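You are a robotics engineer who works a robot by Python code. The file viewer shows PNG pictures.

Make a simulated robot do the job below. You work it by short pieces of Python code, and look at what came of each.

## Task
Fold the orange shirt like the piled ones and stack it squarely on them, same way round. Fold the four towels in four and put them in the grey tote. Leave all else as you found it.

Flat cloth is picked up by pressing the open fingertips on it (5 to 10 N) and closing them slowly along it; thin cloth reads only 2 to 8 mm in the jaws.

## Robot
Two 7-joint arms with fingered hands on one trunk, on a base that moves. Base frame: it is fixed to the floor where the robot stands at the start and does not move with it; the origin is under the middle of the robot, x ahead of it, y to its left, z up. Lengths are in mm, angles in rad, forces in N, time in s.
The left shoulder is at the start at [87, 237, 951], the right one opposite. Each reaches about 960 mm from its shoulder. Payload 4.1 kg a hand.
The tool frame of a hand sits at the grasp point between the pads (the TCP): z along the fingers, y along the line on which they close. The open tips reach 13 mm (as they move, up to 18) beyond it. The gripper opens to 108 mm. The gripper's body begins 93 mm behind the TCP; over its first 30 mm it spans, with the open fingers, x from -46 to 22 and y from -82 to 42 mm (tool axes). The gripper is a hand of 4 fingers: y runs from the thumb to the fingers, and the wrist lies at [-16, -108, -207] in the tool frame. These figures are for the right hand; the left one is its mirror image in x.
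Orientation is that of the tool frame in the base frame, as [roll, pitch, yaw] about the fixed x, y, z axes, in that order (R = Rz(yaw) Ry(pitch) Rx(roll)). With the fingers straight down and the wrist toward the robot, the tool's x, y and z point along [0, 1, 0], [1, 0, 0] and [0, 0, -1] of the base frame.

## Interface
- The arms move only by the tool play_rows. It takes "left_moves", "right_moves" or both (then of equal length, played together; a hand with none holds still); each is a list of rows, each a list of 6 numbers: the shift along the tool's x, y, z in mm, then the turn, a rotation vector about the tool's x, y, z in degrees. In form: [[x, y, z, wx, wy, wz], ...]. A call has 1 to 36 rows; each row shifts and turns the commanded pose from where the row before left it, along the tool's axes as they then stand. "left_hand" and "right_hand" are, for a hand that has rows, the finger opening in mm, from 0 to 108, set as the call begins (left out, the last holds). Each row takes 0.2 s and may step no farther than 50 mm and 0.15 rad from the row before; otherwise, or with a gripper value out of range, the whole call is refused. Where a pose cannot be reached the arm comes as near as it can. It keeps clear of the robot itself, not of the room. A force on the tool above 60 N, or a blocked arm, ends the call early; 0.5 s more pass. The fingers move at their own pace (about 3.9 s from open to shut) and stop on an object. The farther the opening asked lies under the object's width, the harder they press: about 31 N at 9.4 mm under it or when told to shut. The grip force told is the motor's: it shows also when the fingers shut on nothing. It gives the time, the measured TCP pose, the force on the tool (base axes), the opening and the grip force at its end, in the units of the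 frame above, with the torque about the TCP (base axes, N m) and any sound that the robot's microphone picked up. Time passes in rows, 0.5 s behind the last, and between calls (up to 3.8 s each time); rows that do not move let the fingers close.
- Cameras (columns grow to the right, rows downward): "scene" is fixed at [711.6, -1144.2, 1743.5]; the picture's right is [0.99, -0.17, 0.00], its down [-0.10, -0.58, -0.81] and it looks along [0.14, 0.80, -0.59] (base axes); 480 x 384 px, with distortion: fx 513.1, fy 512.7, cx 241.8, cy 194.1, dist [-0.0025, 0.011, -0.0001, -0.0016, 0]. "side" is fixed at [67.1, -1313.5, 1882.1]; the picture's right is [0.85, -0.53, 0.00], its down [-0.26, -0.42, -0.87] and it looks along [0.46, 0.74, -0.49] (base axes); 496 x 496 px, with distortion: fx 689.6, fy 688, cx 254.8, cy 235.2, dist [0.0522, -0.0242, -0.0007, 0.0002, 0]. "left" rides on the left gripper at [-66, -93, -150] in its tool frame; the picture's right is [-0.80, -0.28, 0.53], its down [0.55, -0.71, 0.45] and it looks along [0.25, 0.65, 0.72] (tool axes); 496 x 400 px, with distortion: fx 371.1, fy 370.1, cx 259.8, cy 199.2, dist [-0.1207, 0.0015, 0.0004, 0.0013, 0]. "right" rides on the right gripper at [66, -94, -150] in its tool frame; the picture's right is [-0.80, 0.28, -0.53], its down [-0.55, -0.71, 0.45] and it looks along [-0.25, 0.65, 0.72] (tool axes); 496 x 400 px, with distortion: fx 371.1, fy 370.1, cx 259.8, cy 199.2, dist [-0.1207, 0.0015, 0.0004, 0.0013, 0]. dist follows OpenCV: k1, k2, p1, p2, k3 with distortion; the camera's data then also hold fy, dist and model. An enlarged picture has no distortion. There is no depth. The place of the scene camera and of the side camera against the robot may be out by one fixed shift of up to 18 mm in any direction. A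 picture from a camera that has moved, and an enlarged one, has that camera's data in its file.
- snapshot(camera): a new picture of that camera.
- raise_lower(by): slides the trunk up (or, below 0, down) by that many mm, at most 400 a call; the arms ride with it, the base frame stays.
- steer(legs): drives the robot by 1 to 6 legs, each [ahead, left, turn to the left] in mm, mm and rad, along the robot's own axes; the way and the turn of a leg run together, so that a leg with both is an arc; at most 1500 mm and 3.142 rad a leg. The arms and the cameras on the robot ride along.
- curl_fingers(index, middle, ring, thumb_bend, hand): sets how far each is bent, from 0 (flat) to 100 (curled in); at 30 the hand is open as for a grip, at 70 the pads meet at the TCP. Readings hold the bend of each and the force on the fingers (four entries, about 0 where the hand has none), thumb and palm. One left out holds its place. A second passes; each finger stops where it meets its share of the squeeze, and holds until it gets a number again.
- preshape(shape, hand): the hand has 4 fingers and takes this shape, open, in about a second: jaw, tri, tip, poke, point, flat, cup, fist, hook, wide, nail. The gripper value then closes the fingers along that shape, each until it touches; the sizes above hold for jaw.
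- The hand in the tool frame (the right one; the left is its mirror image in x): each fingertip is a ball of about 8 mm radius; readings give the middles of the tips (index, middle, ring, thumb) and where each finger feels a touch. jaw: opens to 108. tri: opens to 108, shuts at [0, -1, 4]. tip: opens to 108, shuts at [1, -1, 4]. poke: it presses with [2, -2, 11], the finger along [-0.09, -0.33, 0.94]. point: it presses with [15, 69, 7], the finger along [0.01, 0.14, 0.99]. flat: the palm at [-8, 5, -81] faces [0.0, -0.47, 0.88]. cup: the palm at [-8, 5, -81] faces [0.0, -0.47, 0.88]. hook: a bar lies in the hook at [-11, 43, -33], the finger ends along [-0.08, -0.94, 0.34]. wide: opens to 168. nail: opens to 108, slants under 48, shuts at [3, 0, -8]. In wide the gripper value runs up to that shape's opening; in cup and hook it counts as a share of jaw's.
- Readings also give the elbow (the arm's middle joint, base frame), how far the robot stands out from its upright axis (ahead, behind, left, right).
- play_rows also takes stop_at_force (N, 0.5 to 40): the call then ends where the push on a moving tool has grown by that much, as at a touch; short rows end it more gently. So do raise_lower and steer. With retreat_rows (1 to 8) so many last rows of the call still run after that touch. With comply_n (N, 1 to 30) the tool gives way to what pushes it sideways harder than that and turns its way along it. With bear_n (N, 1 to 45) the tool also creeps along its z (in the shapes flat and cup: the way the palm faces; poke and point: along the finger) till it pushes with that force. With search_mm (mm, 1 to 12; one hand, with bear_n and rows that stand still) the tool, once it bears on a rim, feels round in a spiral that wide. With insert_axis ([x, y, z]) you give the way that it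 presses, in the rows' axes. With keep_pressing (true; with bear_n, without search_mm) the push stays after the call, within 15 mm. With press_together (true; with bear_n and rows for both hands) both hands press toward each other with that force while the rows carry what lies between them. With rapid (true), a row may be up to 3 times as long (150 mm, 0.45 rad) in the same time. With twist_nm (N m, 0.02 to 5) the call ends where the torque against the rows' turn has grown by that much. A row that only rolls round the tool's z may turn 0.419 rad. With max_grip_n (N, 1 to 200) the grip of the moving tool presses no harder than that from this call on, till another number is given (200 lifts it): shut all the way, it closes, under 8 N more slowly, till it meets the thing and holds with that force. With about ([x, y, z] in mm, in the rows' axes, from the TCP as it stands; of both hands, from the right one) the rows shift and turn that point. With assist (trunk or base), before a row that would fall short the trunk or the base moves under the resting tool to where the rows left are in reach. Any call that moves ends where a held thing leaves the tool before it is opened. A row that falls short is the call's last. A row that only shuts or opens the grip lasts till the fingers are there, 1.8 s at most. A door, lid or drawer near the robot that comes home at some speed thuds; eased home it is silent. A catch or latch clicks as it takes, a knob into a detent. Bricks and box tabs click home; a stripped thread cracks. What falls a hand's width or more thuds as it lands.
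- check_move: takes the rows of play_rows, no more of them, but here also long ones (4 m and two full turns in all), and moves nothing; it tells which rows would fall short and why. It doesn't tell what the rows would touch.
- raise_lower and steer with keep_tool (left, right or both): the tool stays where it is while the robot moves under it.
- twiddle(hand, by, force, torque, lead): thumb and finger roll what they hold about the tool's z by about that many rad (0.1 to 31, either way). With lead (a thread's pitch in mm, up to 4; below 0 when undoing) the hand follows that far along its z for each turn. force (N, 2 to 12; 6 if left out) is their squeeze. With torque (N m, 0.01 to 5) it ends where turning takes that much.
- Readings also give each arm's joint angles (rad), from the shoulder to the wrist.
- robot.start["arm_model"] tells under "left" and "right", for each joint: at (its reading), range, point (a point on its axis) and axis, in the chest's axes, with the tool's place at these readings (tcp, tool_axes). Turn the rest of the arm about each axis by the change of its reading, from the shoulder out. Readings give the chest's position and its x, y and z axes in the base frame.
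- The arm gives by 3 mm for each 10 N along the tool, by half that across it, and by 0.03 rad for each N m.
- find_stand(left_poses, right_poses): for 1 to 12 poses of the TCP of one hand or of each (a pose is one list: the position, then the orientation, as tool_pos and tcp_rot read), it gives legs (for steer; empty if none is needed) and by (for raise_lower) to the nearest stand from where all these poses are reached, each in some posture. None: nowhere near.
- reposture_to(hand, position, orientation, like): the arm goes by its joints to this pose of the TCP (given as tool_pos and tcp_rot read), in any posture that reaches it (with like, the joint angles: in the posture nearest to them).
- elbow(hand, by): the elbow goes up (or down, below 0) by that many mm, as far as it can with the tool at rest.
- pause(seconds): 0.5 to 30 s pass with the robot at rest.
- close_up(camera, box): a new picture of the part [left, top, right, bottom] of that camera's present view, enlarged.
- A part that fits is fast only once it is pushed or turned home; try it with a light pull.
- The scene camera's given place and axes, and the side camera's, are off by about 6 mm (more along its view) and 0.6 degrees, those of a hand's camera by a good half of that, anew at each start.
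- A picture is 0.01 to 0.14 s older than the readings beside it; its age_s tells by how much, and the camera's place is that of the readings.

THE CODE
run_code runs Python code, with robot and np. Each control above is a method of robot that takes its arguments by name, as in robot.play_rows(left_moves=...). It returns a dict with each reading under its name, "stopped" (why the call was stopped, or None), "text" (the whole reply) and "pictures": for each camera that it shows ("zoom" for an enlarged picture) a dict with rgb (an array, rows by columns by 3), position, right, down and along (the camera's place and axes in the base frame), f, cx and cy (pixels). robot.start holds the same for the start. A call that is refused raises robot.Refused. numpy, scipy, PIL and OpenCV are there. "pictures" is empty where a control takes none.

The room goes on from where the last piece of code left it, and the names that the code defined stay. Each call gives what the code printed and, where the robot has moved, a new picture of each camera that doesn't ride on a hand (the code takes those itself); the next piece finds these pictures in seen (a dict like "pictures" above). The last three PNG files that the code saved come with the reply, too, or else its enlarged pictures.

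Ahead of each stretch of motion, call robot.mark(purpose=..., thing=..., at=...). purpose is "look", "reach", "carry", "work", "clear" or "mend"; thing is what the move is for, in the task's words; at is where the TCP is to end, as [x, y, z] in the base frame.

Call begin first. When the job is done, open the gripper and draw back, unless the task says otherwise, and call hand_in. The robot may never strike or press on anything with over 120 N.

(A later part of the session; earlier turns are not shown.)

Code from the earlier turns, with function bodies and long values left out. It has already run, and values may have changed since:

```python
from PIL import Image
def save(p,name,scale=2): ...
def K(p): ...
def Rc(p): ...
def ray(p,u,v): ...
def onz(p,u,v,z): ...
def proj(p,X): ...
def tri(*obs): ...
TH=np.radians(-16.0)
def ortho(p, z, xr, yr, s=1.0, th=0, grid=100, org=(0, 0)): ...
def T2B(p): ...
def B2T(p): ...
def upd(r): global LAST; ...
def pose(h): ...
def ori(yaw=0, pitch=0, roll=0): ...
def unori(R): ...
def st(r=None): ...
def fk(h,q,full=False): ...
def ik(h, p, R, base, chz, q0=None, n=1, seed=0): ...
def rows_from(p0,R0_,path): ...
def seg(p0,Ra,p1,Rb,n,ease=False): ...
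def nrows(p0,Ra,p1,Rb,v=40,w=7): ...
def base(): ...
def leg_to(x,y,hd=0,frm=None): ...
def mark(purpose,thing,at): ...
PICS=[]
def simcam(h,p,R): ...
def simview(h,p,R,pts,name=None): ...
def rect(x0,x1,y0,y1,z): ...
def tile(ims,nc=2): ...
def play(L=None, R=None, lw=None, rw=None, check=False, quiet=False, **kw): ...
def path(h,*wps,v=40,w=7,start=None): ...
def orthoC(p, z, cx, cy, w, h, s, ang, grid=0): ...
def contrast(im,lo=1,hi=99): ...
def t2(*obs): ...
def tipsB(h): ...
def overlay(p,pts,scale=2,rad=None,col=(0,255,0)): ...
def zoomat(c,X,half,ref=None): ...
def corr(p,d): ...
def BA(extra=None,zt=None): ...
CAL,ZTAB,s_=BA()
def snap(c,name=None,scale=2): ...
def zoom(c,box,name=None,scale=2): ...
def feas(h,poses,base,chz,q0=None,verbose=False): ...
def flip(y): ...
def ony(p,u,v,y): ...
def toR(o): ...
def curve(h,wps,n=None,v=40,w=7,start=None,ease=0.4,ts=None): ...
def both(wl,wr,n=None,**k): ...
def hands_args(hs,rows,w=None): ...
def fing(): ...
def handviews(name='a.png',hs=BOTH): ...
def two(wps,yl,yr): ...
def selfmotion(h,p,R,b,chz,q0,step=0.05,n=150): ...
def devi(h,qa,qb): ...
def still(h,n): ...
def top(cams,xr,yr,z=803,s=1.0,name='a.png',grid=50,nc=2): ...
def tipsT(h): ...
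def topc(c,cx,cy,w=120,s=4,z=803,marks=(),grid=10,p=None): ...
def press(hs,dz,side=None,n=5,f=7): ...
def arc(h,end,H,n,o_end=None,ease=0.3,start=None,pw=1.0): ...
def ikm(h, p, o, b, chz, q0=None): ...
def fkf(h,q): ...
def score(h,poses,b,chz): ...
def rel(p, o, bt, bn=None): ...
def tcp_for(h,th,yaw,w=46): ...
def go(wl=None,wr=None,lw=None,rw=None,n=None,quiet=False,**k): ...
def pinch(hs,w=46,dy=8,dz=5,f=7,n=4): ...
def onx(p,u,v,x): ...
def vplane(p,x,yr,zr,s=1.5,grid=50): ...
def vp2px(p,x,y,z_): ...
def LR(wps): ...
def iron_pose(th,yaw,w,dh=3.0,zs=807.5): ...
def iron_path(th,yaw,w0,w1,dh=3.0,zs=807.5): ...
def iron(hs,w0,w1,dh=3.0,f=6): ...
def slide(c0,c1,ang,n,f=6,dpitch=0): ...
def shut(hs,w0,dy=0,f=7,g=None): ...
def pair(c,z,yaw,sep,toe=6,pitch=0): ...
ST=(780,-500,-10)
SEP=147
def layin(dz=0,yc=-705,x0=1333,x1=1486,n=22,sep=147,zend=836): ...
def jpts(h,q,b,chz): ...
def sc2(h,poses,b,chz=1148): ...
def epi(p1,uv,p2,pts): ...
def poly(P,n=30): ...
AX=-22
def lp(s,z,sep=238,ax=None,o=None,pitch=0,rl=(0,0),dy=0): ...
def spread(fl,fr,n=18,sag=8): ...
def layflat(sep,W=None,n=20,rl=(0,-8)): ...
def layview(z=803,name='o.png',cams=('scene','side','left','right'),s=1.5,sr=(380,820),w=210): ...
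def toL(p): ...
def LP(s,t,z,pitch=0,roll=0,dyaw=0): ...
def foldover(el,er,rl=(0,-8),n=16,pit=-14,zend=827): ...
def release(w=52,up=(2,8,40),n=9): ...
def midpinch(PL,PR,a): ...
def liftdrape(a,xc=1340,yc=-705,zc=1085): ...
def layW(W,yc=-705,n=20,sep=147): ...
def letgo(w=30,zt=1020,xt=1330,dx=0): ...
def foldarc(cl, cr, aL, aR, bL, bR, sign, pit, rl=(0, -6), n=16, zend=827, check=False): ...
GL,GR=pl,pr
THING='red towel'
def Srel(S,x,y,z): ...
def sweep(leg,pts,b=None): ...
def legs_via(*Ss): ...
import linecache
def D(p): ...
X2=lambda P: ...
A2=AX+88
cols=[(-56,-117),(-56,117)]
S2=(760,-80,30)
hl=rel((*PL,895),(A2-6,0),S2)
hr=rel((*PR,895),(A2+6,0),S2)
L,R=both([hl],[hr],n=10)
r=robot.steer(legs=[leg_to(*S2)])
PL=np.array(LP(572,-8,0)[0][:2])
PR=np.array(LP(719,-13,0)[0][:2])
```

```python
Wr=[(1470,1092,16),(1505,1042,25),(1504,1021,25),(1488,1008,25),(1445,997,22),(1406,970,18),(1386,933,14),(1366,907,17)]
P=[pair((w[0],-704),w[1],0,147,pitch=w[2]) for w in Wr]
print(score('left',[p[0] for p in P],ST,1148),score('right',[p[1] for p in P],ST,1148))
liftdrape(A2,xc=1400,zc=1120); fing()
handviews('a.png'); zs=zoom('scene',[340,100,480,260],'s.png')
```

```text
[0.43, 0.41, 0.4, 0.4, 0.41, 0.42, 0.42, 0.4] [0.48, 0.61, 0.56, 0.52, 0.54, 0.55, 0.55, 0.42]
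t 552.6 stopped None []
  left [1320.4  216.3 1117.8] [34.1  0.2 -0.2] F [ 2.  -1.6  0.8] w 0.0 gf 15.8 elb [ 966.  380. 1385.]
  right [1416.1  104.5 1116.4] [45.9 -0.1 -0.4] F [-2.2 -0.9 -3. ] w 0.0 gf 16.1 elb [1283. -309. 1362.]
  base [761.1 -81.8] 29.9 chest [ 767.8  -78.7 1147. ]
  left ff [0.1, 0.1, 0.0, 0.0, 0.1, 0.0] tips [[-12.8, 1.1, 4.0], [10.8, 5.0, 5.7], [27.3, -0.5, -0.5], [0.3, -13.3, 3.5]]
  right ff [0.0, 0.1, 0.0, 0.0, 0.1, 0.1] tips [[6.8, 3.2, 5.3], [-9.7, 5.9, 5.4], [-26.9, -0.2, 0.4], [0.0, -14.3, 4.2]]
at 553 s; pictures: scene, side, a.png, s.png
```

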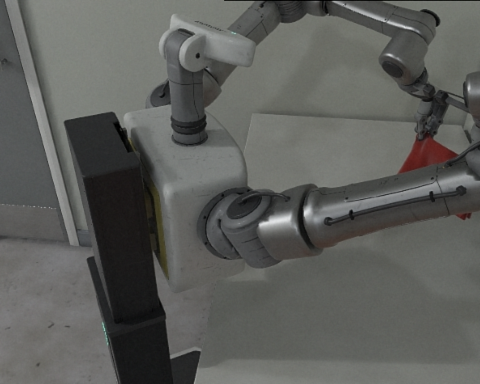

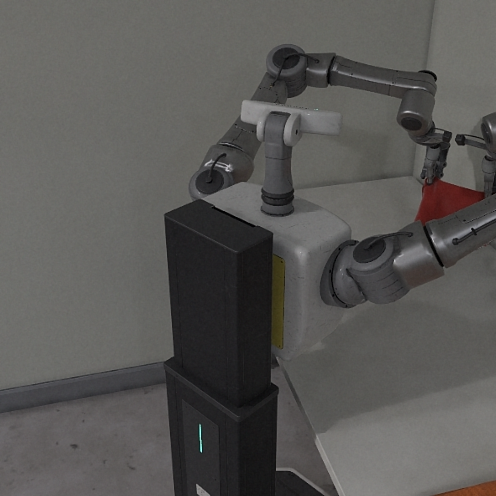

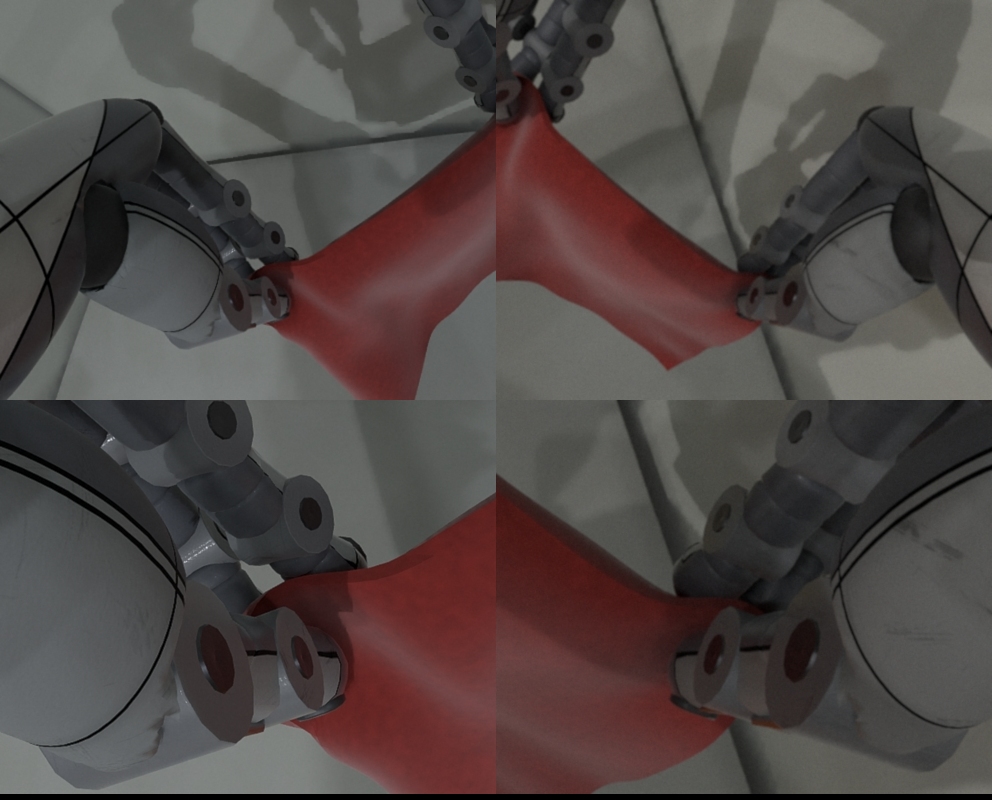

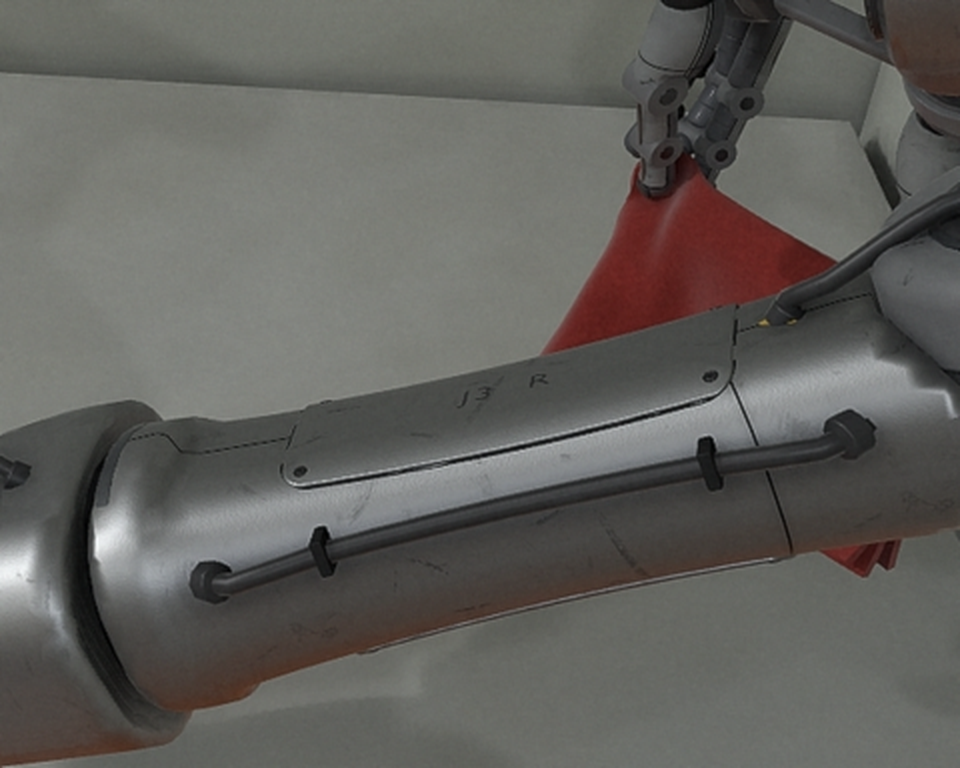

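```python
print(sweep(leg_to(*ST),cols))
mark('carry',THING,(1400,-705,1120))
r=robot.steer(legs=[leg_to(*ST)]); st(r)
pl=snap('left','l.png'); pr=snap('right','r.png')
tile([ortho(p,875,(1230,1620),(-950,-490),1.5,TH,50) for p in(pl,pr)]).save('o.png')
```

```text
[[ 781. -212.]
 [ 748.   -9.]]
t 556.3 stopped None []
  left [1401.4 -633.1 1117.7] [-5.5  0.2 -0.2] F [ 0.9 -0.5  0.5] w 0.0 gf 16.3 elb [1233. -282. 1385.]
  right [1403.3 -780.4 1116.4] [ 6.3 -0.2 -0.4] F [-2.7  0.1 -2.1] w 0.0 gf 15.9 elb [ 1037. -1015.  1363.]
  base [ 787.2 -508.7] -9.9 chest [ 787.5 -507.9 1146.6]
at 558 s; pictures: scene, side, l.png, r.png, o.png
```

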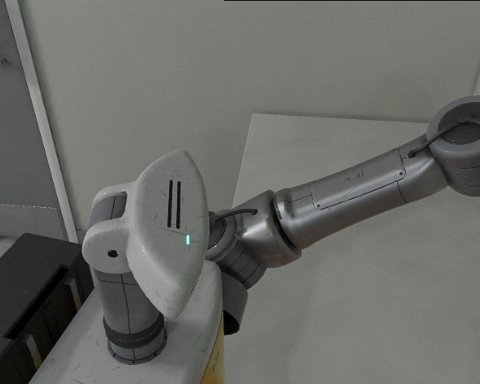

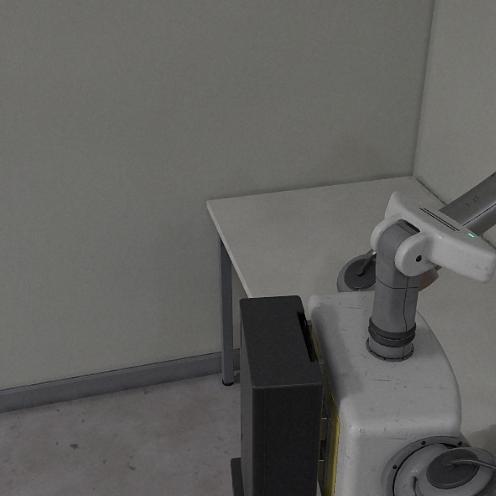

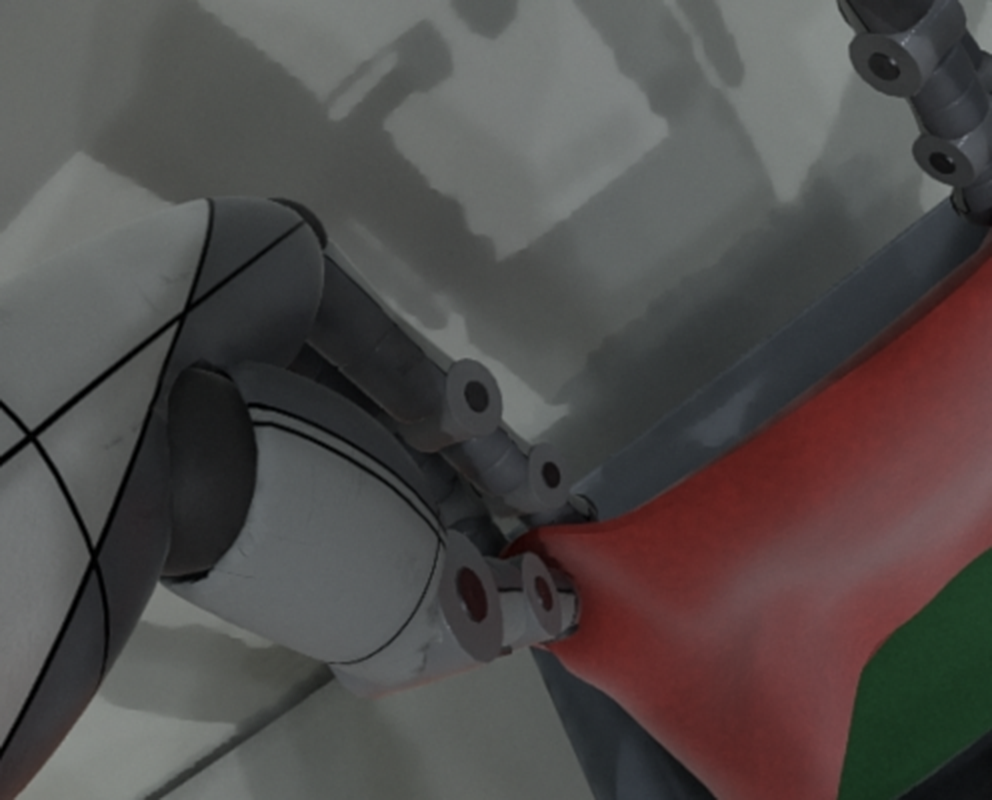

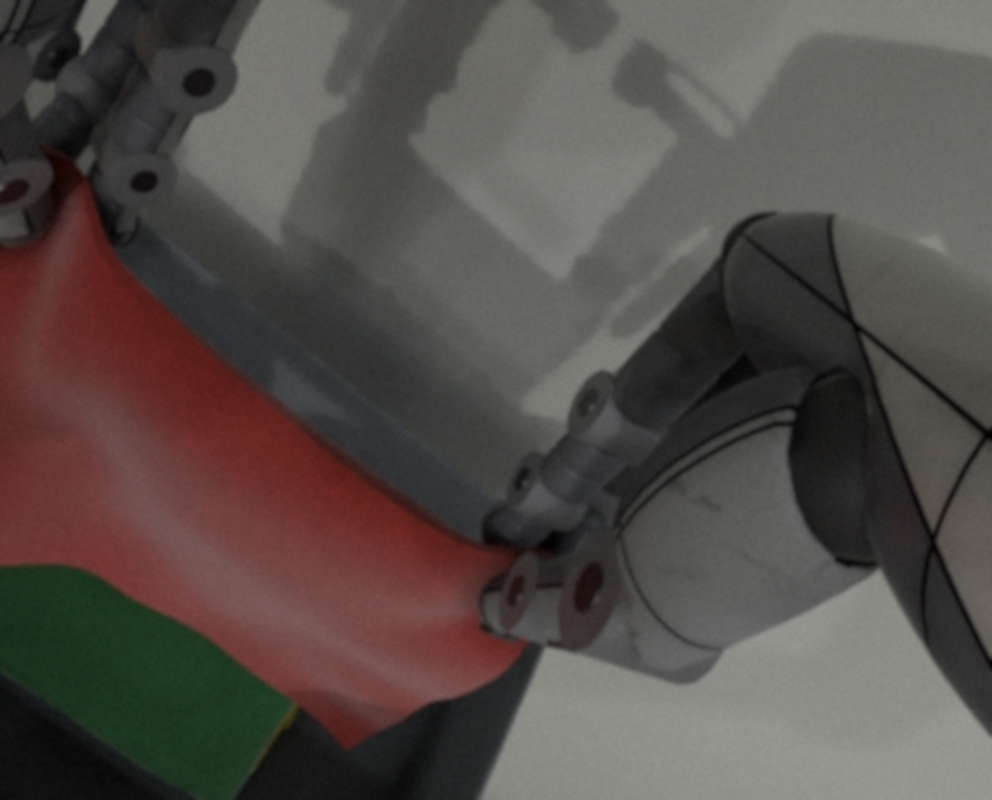

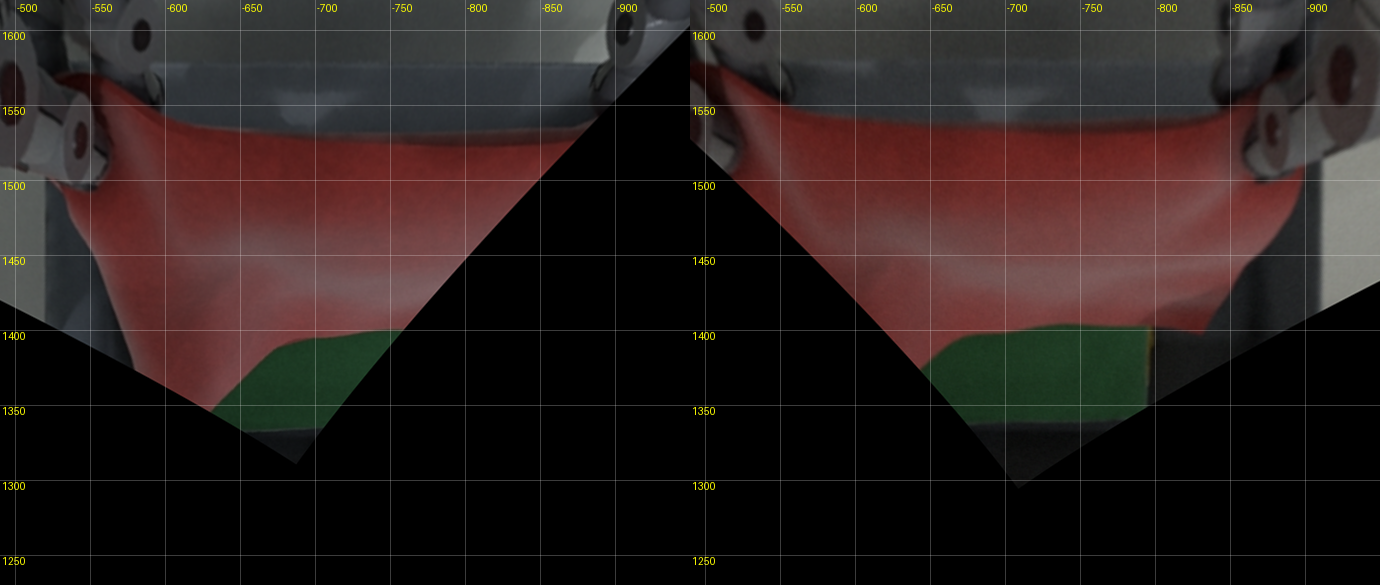

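```python
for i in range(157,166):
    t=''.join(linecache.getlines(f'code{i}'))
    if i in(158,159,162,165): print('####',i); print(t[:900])
hs=[(i,c,t) for i,(c,t,p) in enumerate(PICS) if c in('left','right')]
def tot(p):
    q=B2T(p['position']); return q[1]<-550 and q[0]>1150
sel=[(i,c,t,B2T(PICS[i][2]['position']).round().tolist()) for i,c,t in hs if tot(PICS[i][2])]
for s_ in sel: print(s_)
tile([Image.fromarray(GL['rgb']).resize((744,600)),Image.fromarray(GR['rgb']).resize((744,600))]).save('a.png')
```

```text
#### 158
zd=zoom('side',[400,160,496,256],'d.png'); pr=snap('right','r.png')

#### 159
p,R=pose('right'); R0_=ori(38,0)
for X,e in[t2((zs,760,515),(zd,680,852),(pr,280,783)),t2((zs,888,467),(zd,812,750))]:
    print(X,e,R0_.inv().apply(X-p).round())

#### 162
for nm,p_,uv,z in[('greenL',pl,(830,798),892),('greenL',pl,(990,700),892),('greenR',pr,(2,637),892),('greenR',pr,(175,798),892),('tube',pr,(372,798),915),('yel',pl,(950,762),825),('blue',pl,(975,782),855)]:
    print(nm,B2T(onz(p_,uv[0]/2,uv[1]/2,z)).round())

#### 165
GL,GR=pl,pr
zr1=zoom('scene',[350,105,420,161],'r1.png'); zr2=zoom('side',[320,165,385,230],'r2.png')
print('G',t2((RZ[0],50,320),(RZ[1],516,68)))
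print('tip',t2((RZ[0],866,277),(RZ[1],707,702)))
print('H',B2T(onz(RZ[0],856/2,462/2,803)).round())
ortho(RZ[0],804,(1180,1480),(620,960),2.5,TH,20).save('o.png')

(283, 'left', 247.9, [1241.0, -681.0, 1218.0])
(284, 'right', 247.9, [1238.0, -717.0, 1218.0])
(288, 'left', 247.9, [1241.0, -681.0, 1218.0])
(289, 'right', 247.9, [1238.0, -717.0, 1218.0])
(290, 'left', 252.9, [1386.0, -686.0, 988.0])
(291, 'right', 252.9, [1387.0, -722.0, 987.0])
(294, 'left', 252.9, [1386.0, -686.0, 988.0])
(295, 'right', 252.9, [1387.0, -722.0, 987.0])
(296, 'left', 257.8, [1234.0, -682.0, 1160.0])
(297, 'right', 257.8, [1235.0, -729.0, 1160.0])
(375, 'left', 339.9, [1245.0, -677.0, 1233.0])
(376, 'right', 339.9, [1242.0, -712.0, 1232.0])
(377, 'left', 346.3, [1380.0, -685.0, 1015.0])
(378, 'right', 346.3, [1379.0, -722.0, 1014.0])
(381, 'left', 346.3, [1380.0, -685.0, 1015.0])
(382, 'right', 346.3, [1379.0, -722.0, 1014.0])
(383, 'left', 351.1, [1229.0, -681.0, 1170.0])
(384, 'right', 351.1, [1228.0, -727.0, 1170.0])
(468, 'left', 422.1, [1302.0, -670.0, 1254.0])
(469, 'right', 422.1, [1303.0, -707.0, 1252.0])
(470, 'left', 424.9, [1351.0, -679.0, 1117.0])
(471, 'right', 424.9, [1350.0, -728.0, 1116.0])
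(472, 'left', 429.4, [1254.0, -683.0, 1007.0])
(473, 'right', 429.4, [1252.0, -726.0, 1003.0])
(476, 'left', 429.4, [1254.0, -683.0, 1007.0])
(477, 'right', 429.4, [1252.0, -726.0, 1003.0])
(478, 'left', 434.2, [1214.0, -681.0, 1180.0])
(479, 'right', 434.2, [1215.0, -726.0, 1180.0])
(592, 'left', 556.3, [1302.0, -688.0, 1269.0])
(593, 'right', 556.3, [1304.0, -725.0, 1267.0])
at 558 s; pictures: a.png
```

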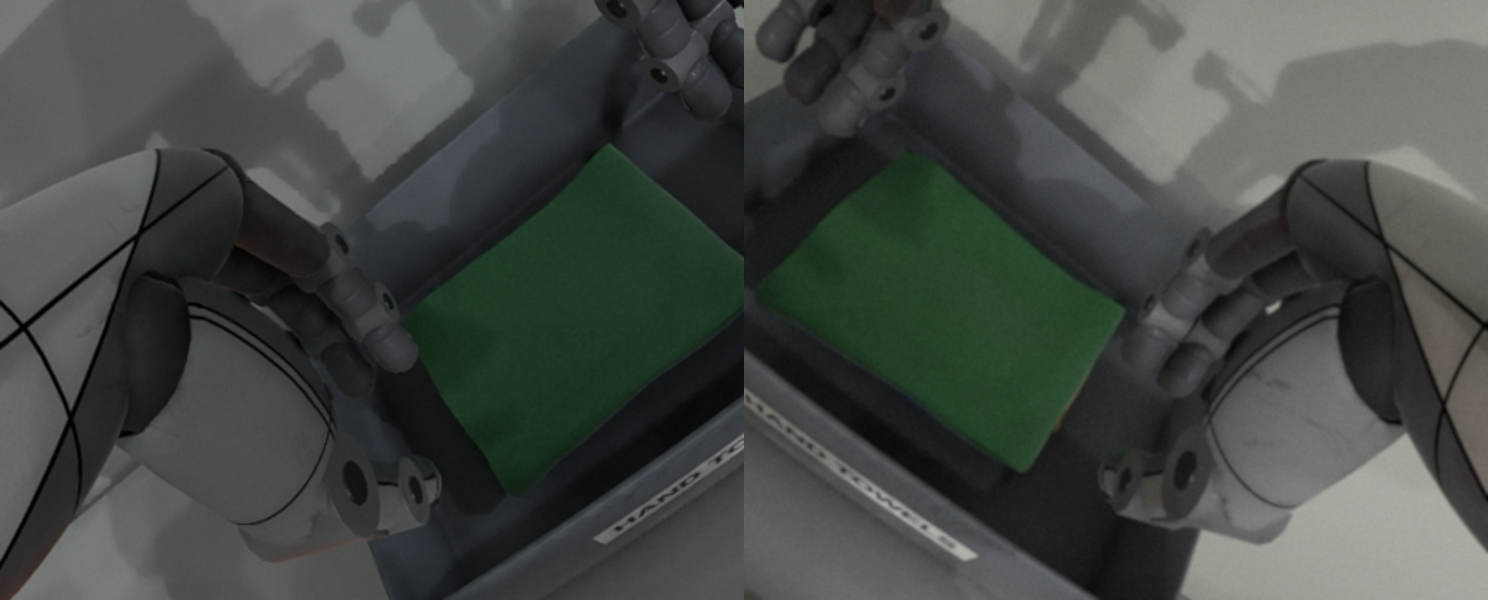

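```python
tile([Image.fromarray(PICS[i][2]['rgb']) for i in(288,289,375,376,468,469,470,471,592,593,472,473)],4).save('a.png')
# heights of the green's corners
for a_,b_ in[((610,144),(1125-744,312))]:
    print('far right',t2((GL,a_[0]*4/3,a_[1]*4/3),(GR,b_[0]*4/3,b_[1]*4/3)))
print('near left',t2((GL,515*4/3,495*4/3),(GR,(756-744)*4/3,298*4/3)))
print('near right',t2((GR,(1025-744)*4/3,470*4/3),(pr,232,800)))
print('far left',t2((GL,405*4/3,315*4/3),(GR,(910-744)*4/3,150*4/3)))
eb=poly([(0,565),(75,567),(130,597),(200,635),(290,700),(350,748)],30)
for q in[(840,798),(850,730),(865,665),(900,625),(950,580),(990,548)]: print(q,epi(pl,q,pr,eb))
for q in[(840,798),(720,798)]: print([B2T(onz(pl,q[0]/2,q[1]/2,z)).round() for z in(990,1010,1030)])
```

```text
far right (array([1478.1, -795.6,  879.7]), [0.1, 0.1])
near left (array([1346.1, -598.1,  816.4]), [1.0, 1.0])
near right (array([1352.7, -800. ,  840.6]), [0.5, 0.5])
far left (array([1452.4, -616. ,  902.4]), [1.7, 1.7])
(840, 798) (5.6, array([1290. , -701. , 1328.3]))
(850, 730) (2.0, array([1352.6, -662.9,  978.4]))
(865, 665) (0.1, array([1363.8, -680.4,  989.7]))
(900, 625) (0.0, array([1361. , -697.1, 1019.4]))
(950, 580) (0.0, array([1360.3, -716. , 1031.6]))
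(990, 548) (0.0, array([1350.4, -723.3, 1073.8]))
[array([1332., -649.,  990.]), array([1330., -652., 1010.]), array([1328., -655., 1030.])]
[array([1352., -613.,  990.]), array([1349., -619., 1010.]), array([1345., -624., 1030.])]
at 558 s; pictures: a.png
```

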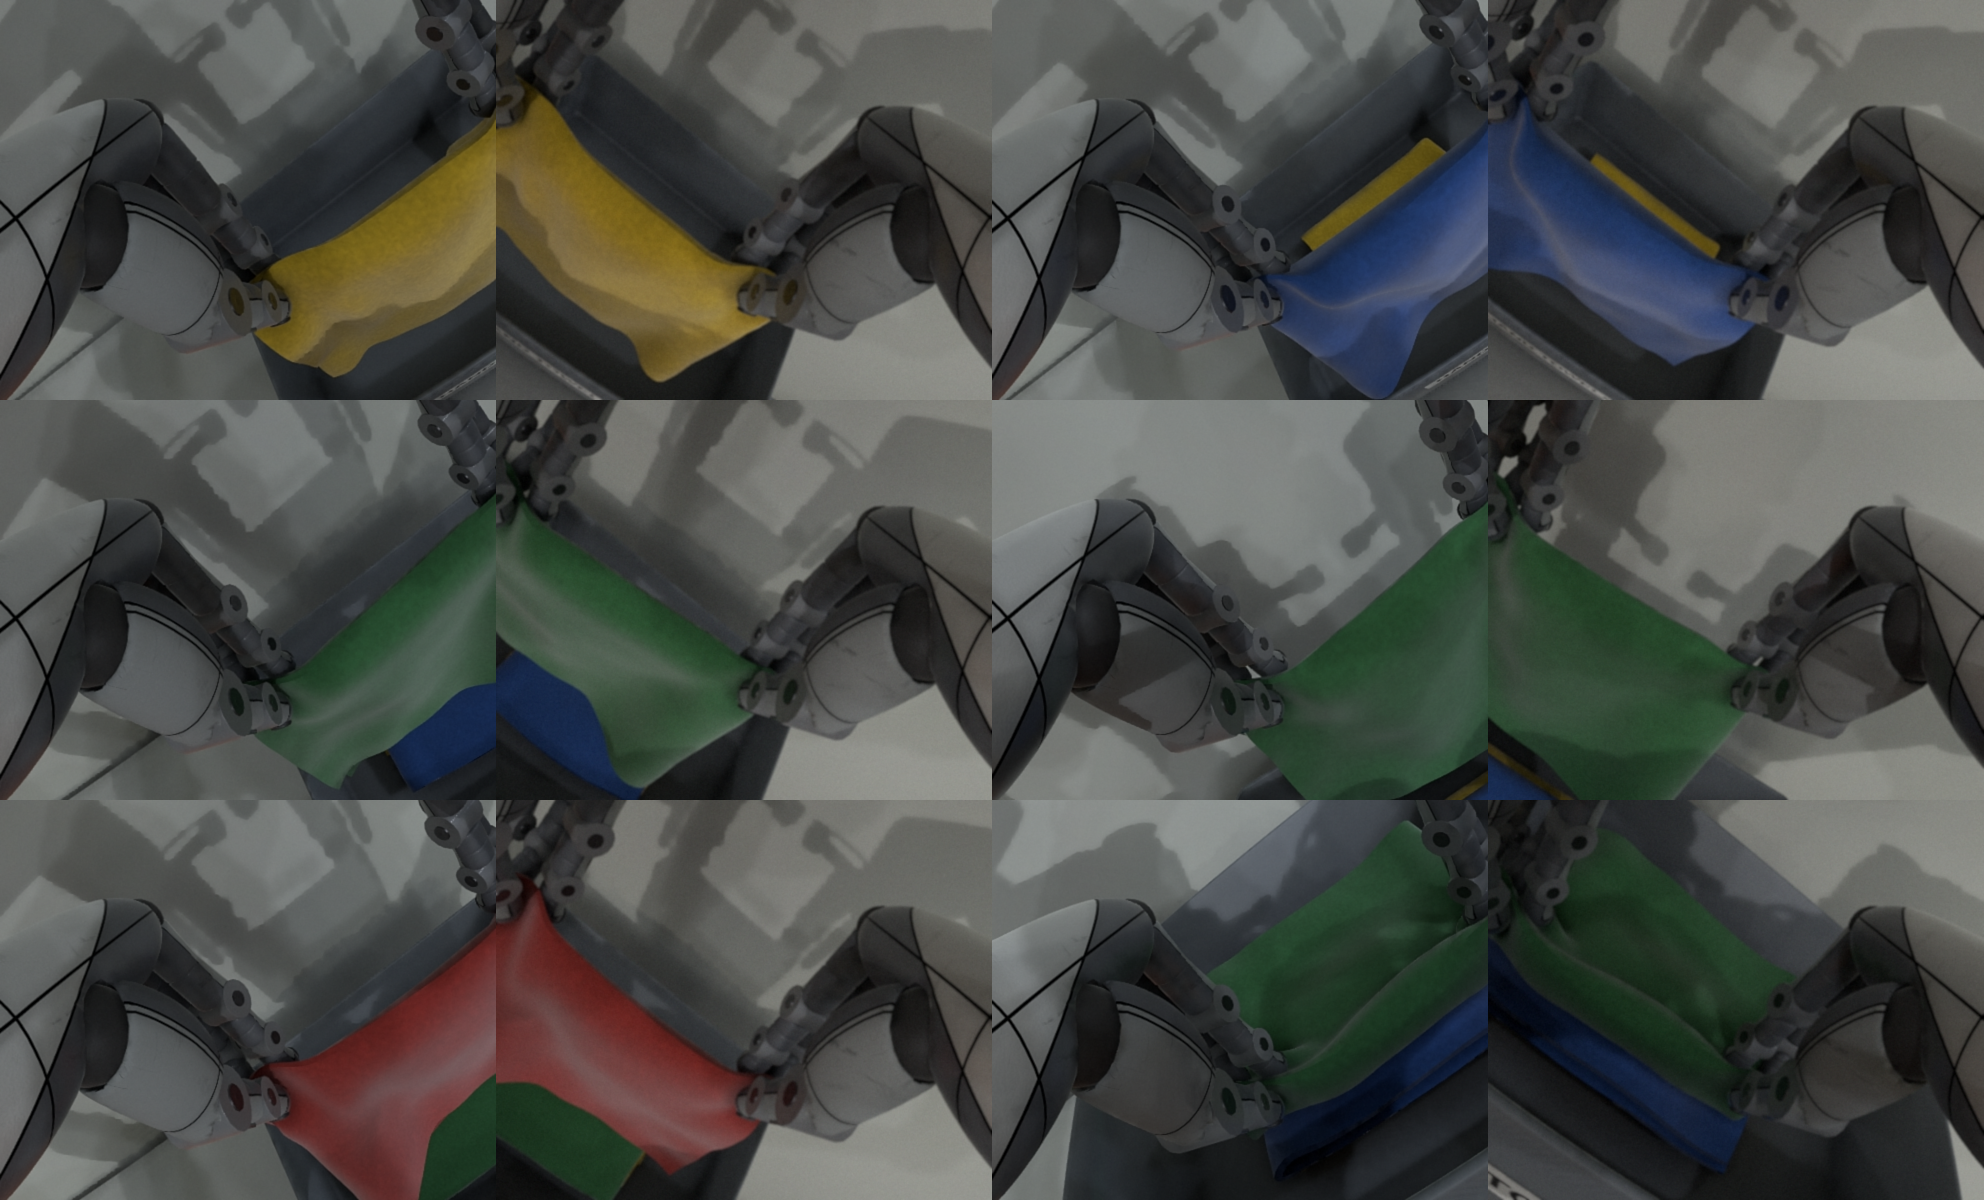

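```python
BL_,BR_=PICS[383][2],PICS[384][2]
BL_=corr(BL_,CAL['left']); BR_=corr(BR_,CAL['right'])
ims=[ortho(BL_,850,(1280,1580),(-880,-540),1.6,TH,50),ortho(BR_,850,(1280,1580),(-880,-540),1.6,TH,50),ortho(GL,870,(1280,1580),(-880,-540),1.6,TH,50),ortho(GR,870,(1280,1580),(-880,-540),1.6,TH,50),ortho(pl,870,(1280,1580),(-880,-540),1.6,TH,50),ortho(pr,870,(1280,1580),(-880,-540),1.6,TH,50)]
tile(ims).save('o.png')
ne=poly([(0,668),(115,735),(228,798)],40)
for q in[(850,362),(920,408),(1000,460)]: print(epi(GR,((q[0]-744)*4/3,q[1]*4/3),pr,ne))
```

```text
(0.1, array([1342.2, -673. ,  841.5]))
(0.3, array([1347.5, -723.2,  835.9]))
(0.2, array([1352.8, -784.3,  830.2]))
at 558 s; pictures: o.png
```

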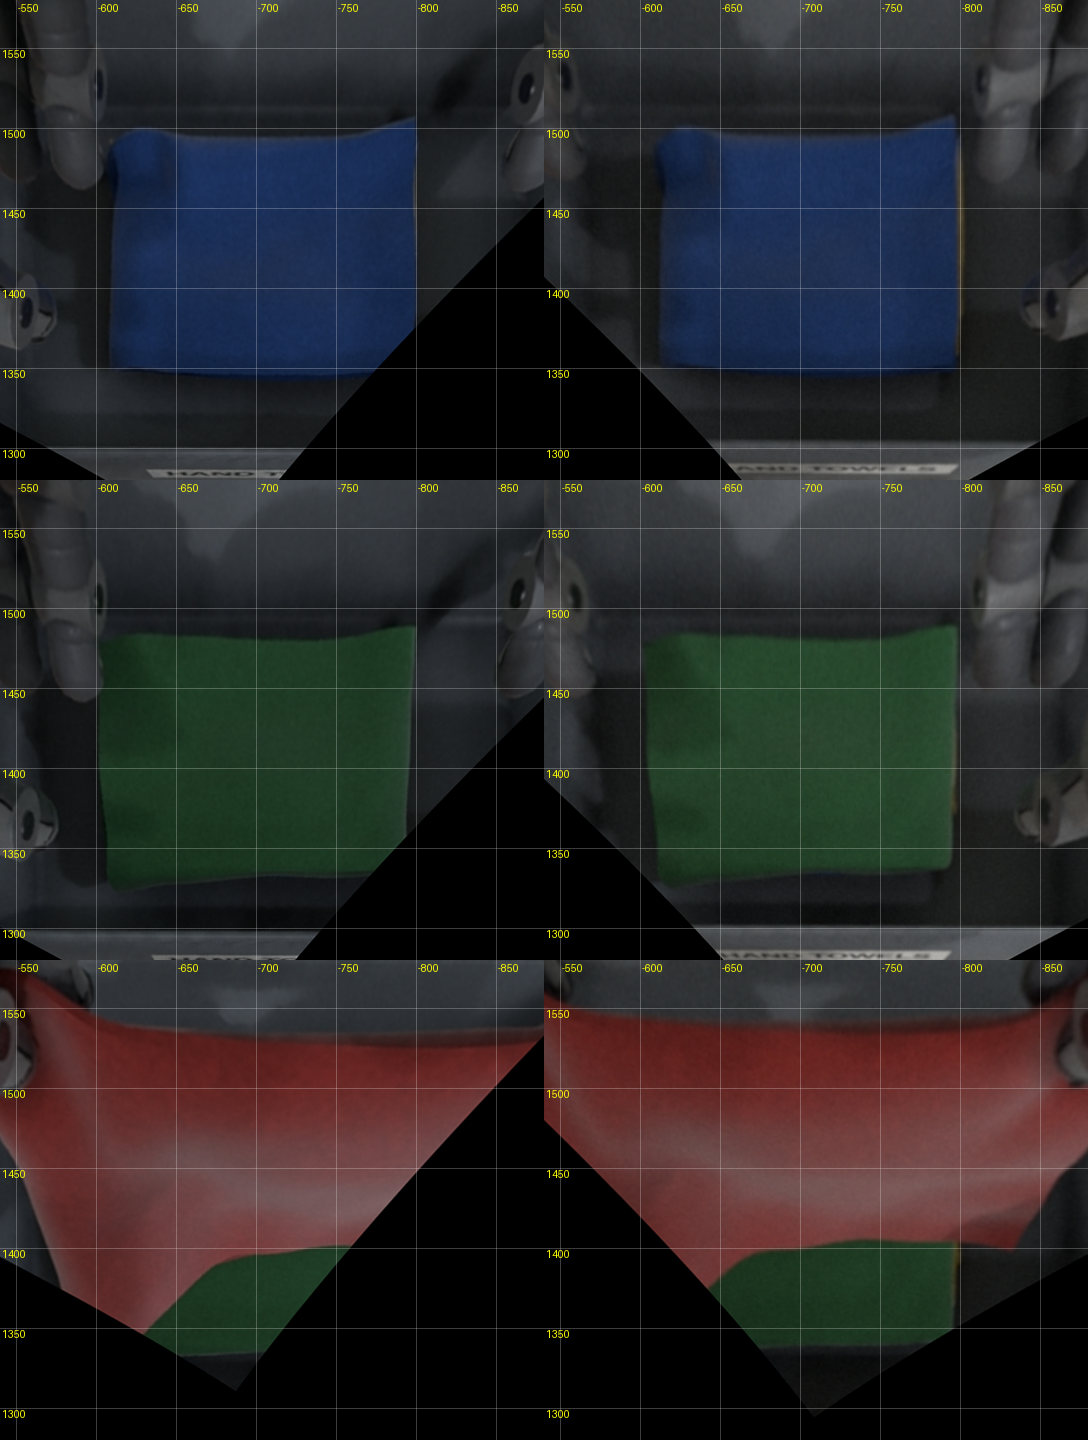

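```python
Wr=[(1372,1065),(1364,1004),(1376,986),(1417,980),(1451,963),(1474,937),(1484,909)]
P=[pair((w[0],-703),w[1],0,147) for w in Wr]
print(score('left',[p[0] for p in P],base(),1148),score('right',[p[1] for p in P],base(),1148))
layW(Wr,yc=-703); fing()
handviews('a.png')
pl=snap('left'); pr=snap('right')
tile([ortho(p,882,(1280,1580),(-900,-530),1.8,TH,50) for p in(pl,pr)]).save('o.png')
```

```text
[0.4, 0.43, 0.43, 0.45, 0.49, 0.53, 0.5] [0.55, 0.6, 0.59, 0.51, 0.46, 0.44, 0.43]
t 562.4 stopped None []
  left [1483.8 -629.7  909.5] [-5.9  0.  -0.1] F [-0.1 -0.8  1.3] w 0.0 gf 16.0 elb [1285. -313. 1262.]
  right [1484.2 -776.1  909.4] [ 6.  -0.1  0.1] F [-2.6  1.3 -0.2] w 0.0 gf 15.8 elb [1129. -979. 1259.]
  base [ 787.2 -508.6] -9.9 chest [ 787.9 -508.2 1147.4]
  left ff [0.0, 0.1, 0.1, 0.0, 0.0, 0.0] tips [[-12.8, 1.1, 4.0], [10.8, 5.0, 5.7], [27.3, -0.5, -0.5], [0.3, -13.3, 3.5]]
  right ff [0.0, 0.0, 0.0, 0.1, 0.0, 0.0] tips [[7.2, 3.5, 4.4], [-9.9, 6.5, 4.4], [-26.9, -0.2, 0.4], [0.0, -14.3, 4.2]]
at 562 s; pictures: scene, side, a.png, o.png
```

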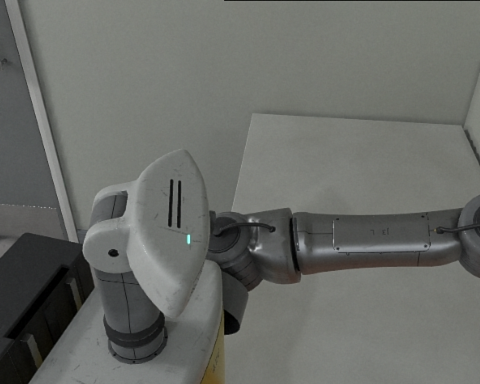

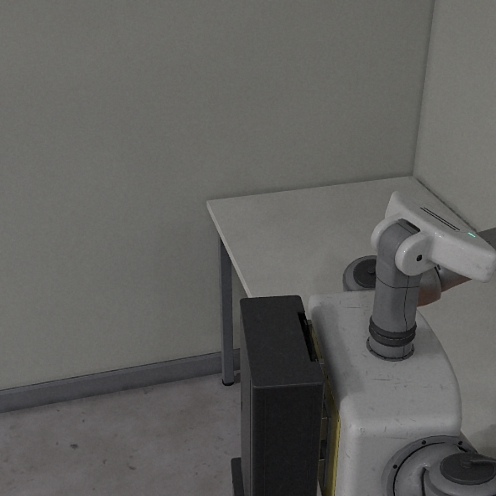

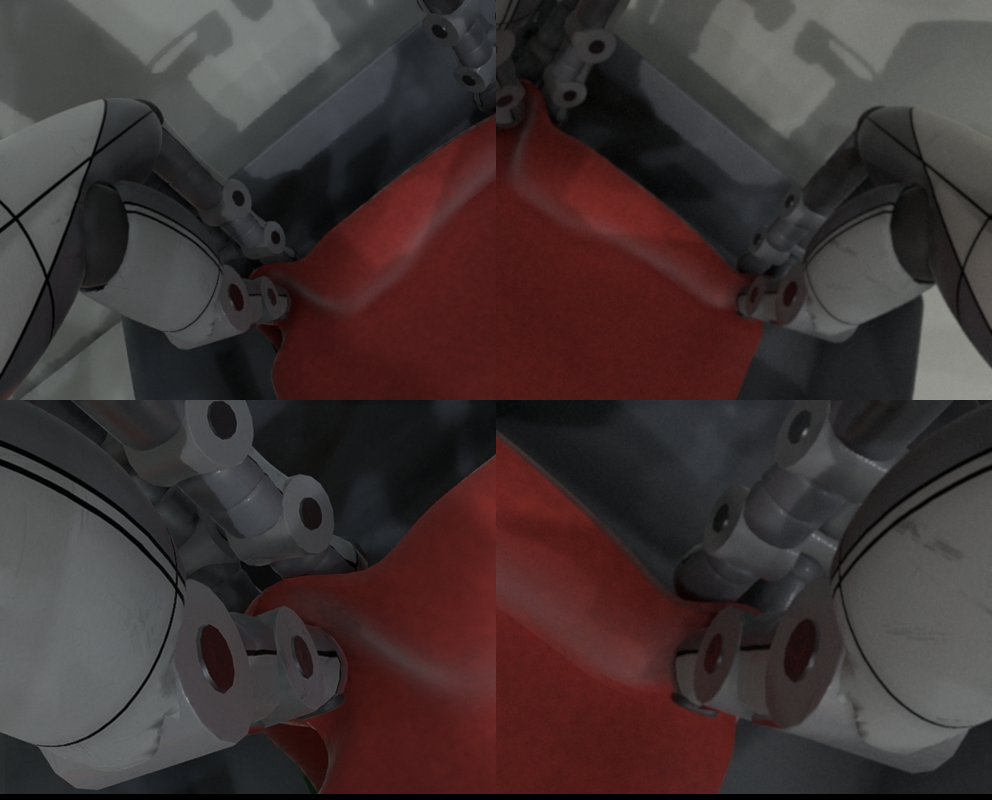

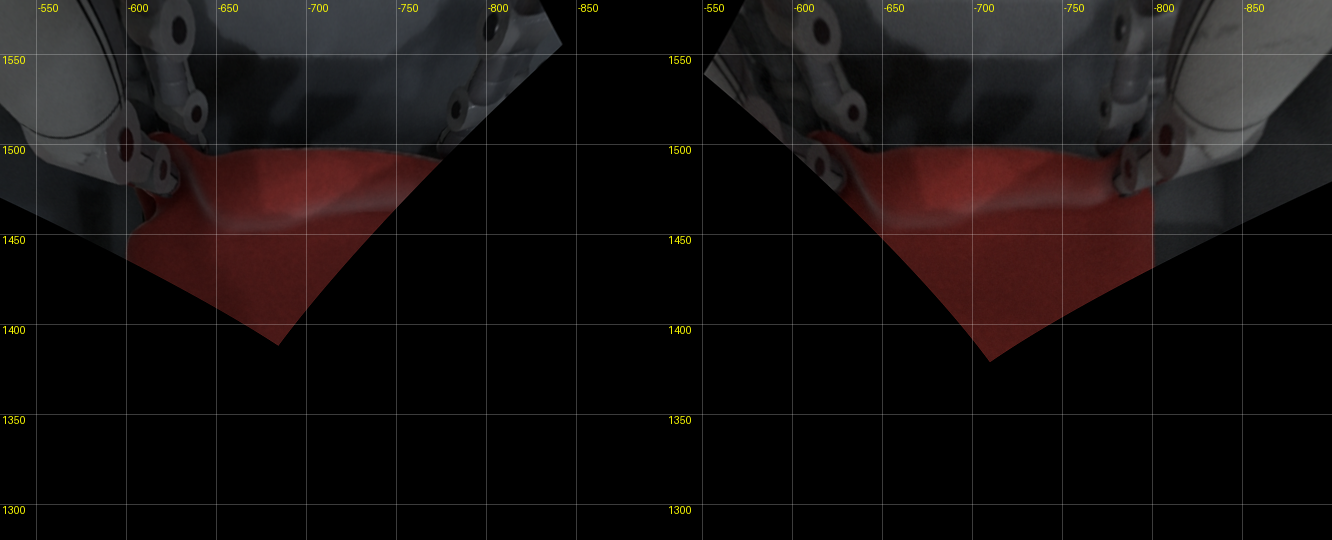

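```python
letgo(w=30,zt=1060,xt=1315); fing()
pl=snap('left','l.png'); pr=snap('right','r.png')
tile([ortho(p,890,(1280,1580),(-900,-530),1.8,TH,50) for p in(pl,pr)]).save('o.png')
```

```text
t 566.6 stopped None []
  left [1314.6 -624.7 1059.7] [-6.   0.2 -0.1] F [ 0.4  1.1 -0.2] w 30.3 gf 0.0 elb [1231. -286. 1386.]
  right [1314.4 -781.8 1060.4] [5.8 0.2 0.2] F [-2.2  0.2  0.9] w 30.7 gf 0.0 elb [  993. -1047.  1356.]
  base [ 787.2 -508.6] -9.8 chest [ 785.5 -508.7 1146.5]
  left ff [0.1, 0.0, 0.0, 0.1, 0.0, 0.0] tips [[-8.7, 22.6, 4.7], [9.1, 23.6, 4.4], [27.7, 22.9, -0.4], [1.2, -23.4, 3.3]]
  right ff [0.0, 0.0, 0.1, 0.0, 0.0, 0.1] tips [[9.4, 22.8, 3.7], [-10.1, 23.4, 4.2], [-27.6, 22.7, 1.0], [-1.0, -23.3, 2.9]]
at 567 s; pictures: scene, side, l.png, r.png, o.png
```

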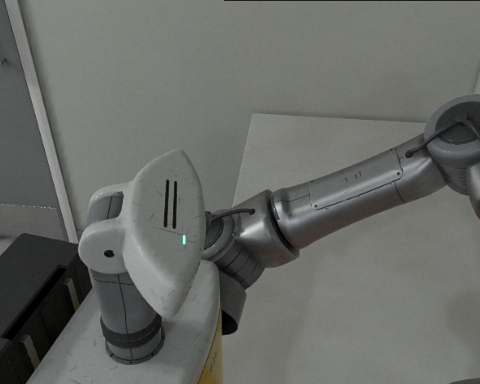

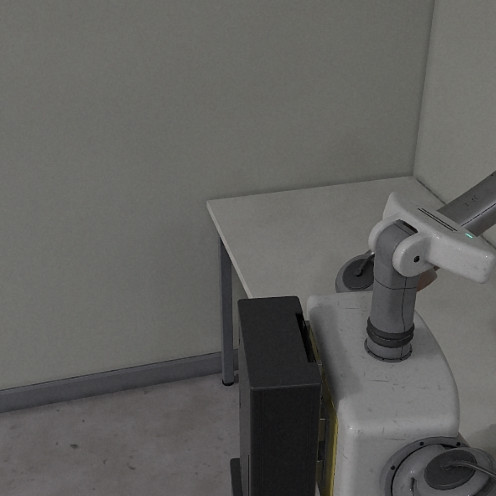

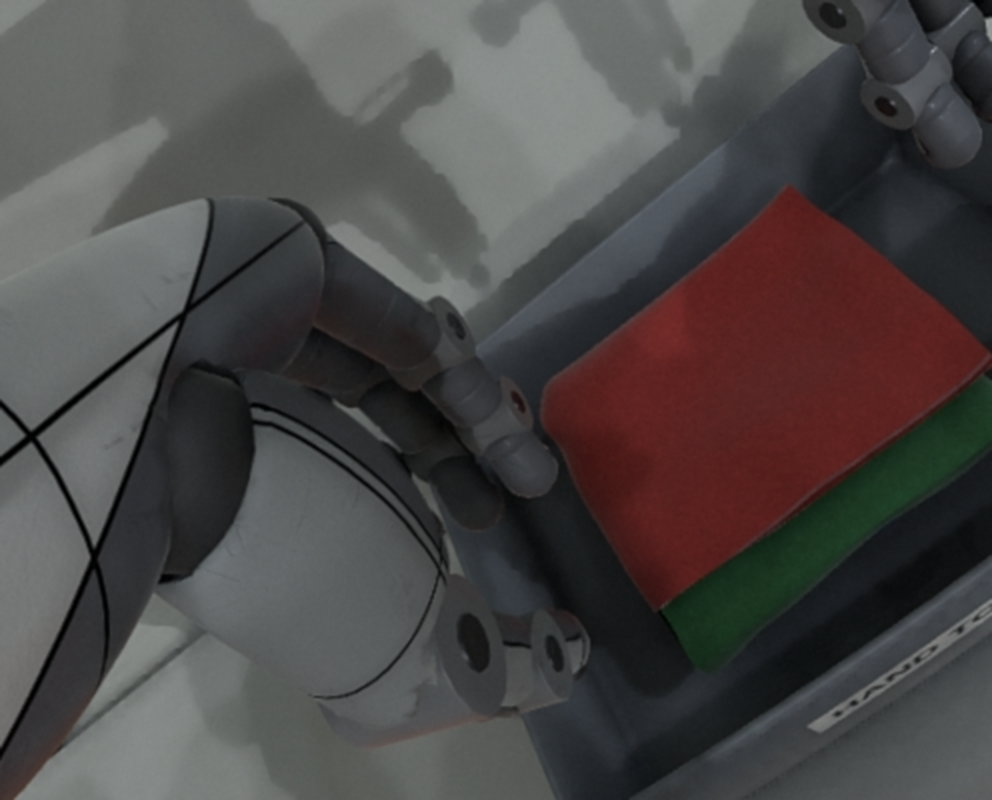

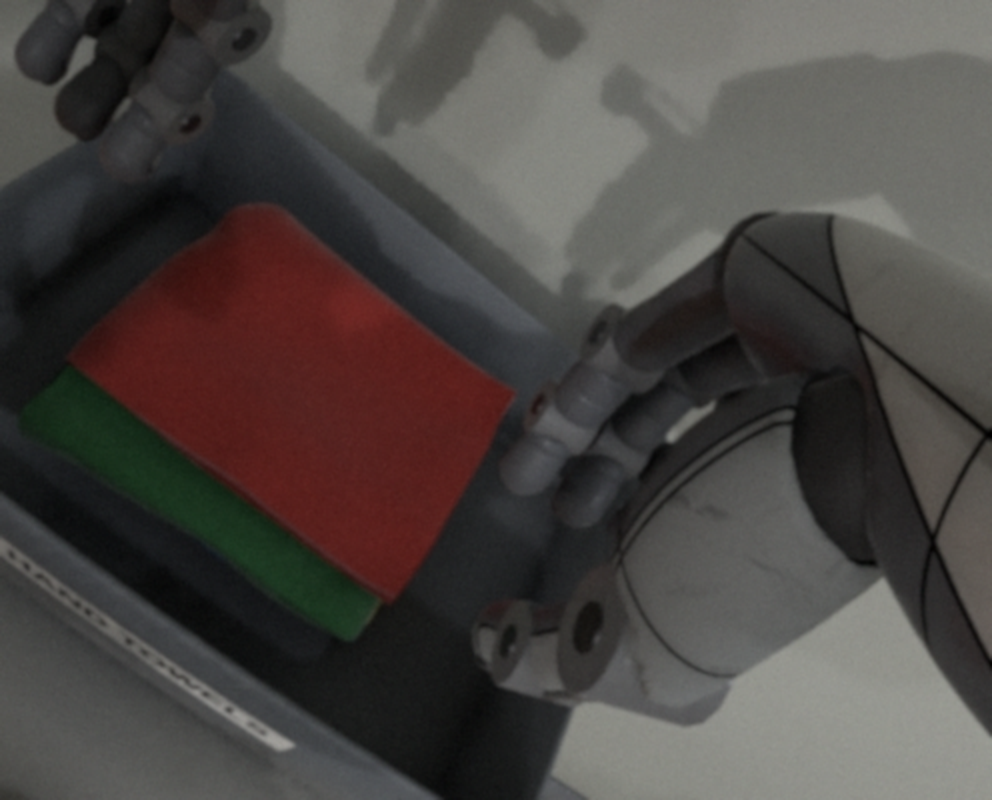

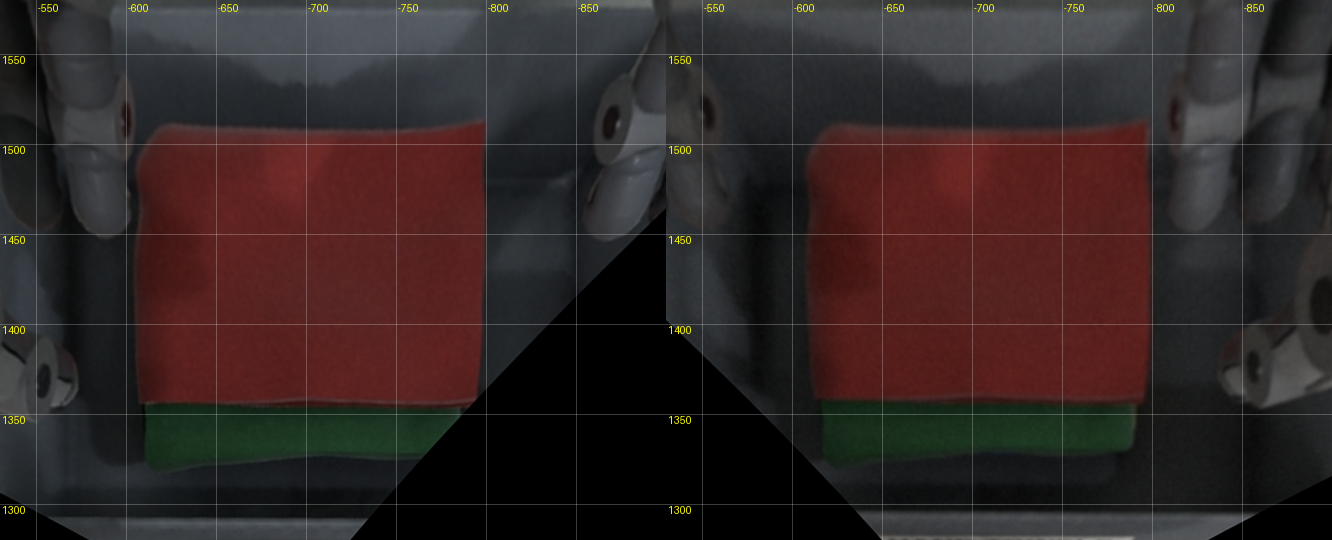

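```python
z1=zoom('left',[290,240,410,340]); z2=zoom('left',[400,150,496,250]); z3=zoom('right',[0,140,120,240]); z4=zoom('right',[130,240,250,340])
def br(p,g=1.8): return Image.fromarray(np.clip(p['rgb'].astype(float)*g,0,255).astype(np.uint8))
tile([br(q) for q in(z1,z2,z3,z4)]).save('a.png')
print('far right',t2((pl,790,186),(pr,514,393)))
print('near left',t2((pl,658,609),(pr,69,359)))
print('near right',t2((pl,990,357),(pr,388,601)))
print('far left',t2((pl,548,380),(pr,262,203)))
print('rim far-left',t2((pl,478,345),(pr,222,68)))
```

```text
far right (array([1493.7, -792.1,  908.4]), [0.1, 0.1])
near left (array([1375.7, -600.6,  850.4]), [1.8, 1.8])
near right (array([1359. , -794.2,  886.6]), [0.2, 0.2])
far left (array([1456.3, -633.1,  945.7]), [2.4, 2.4])
rim far-left (array([1351.7, -648.2, 1086.2]), [0.9, 0.9])
at 567 s; pictures: a.png
```

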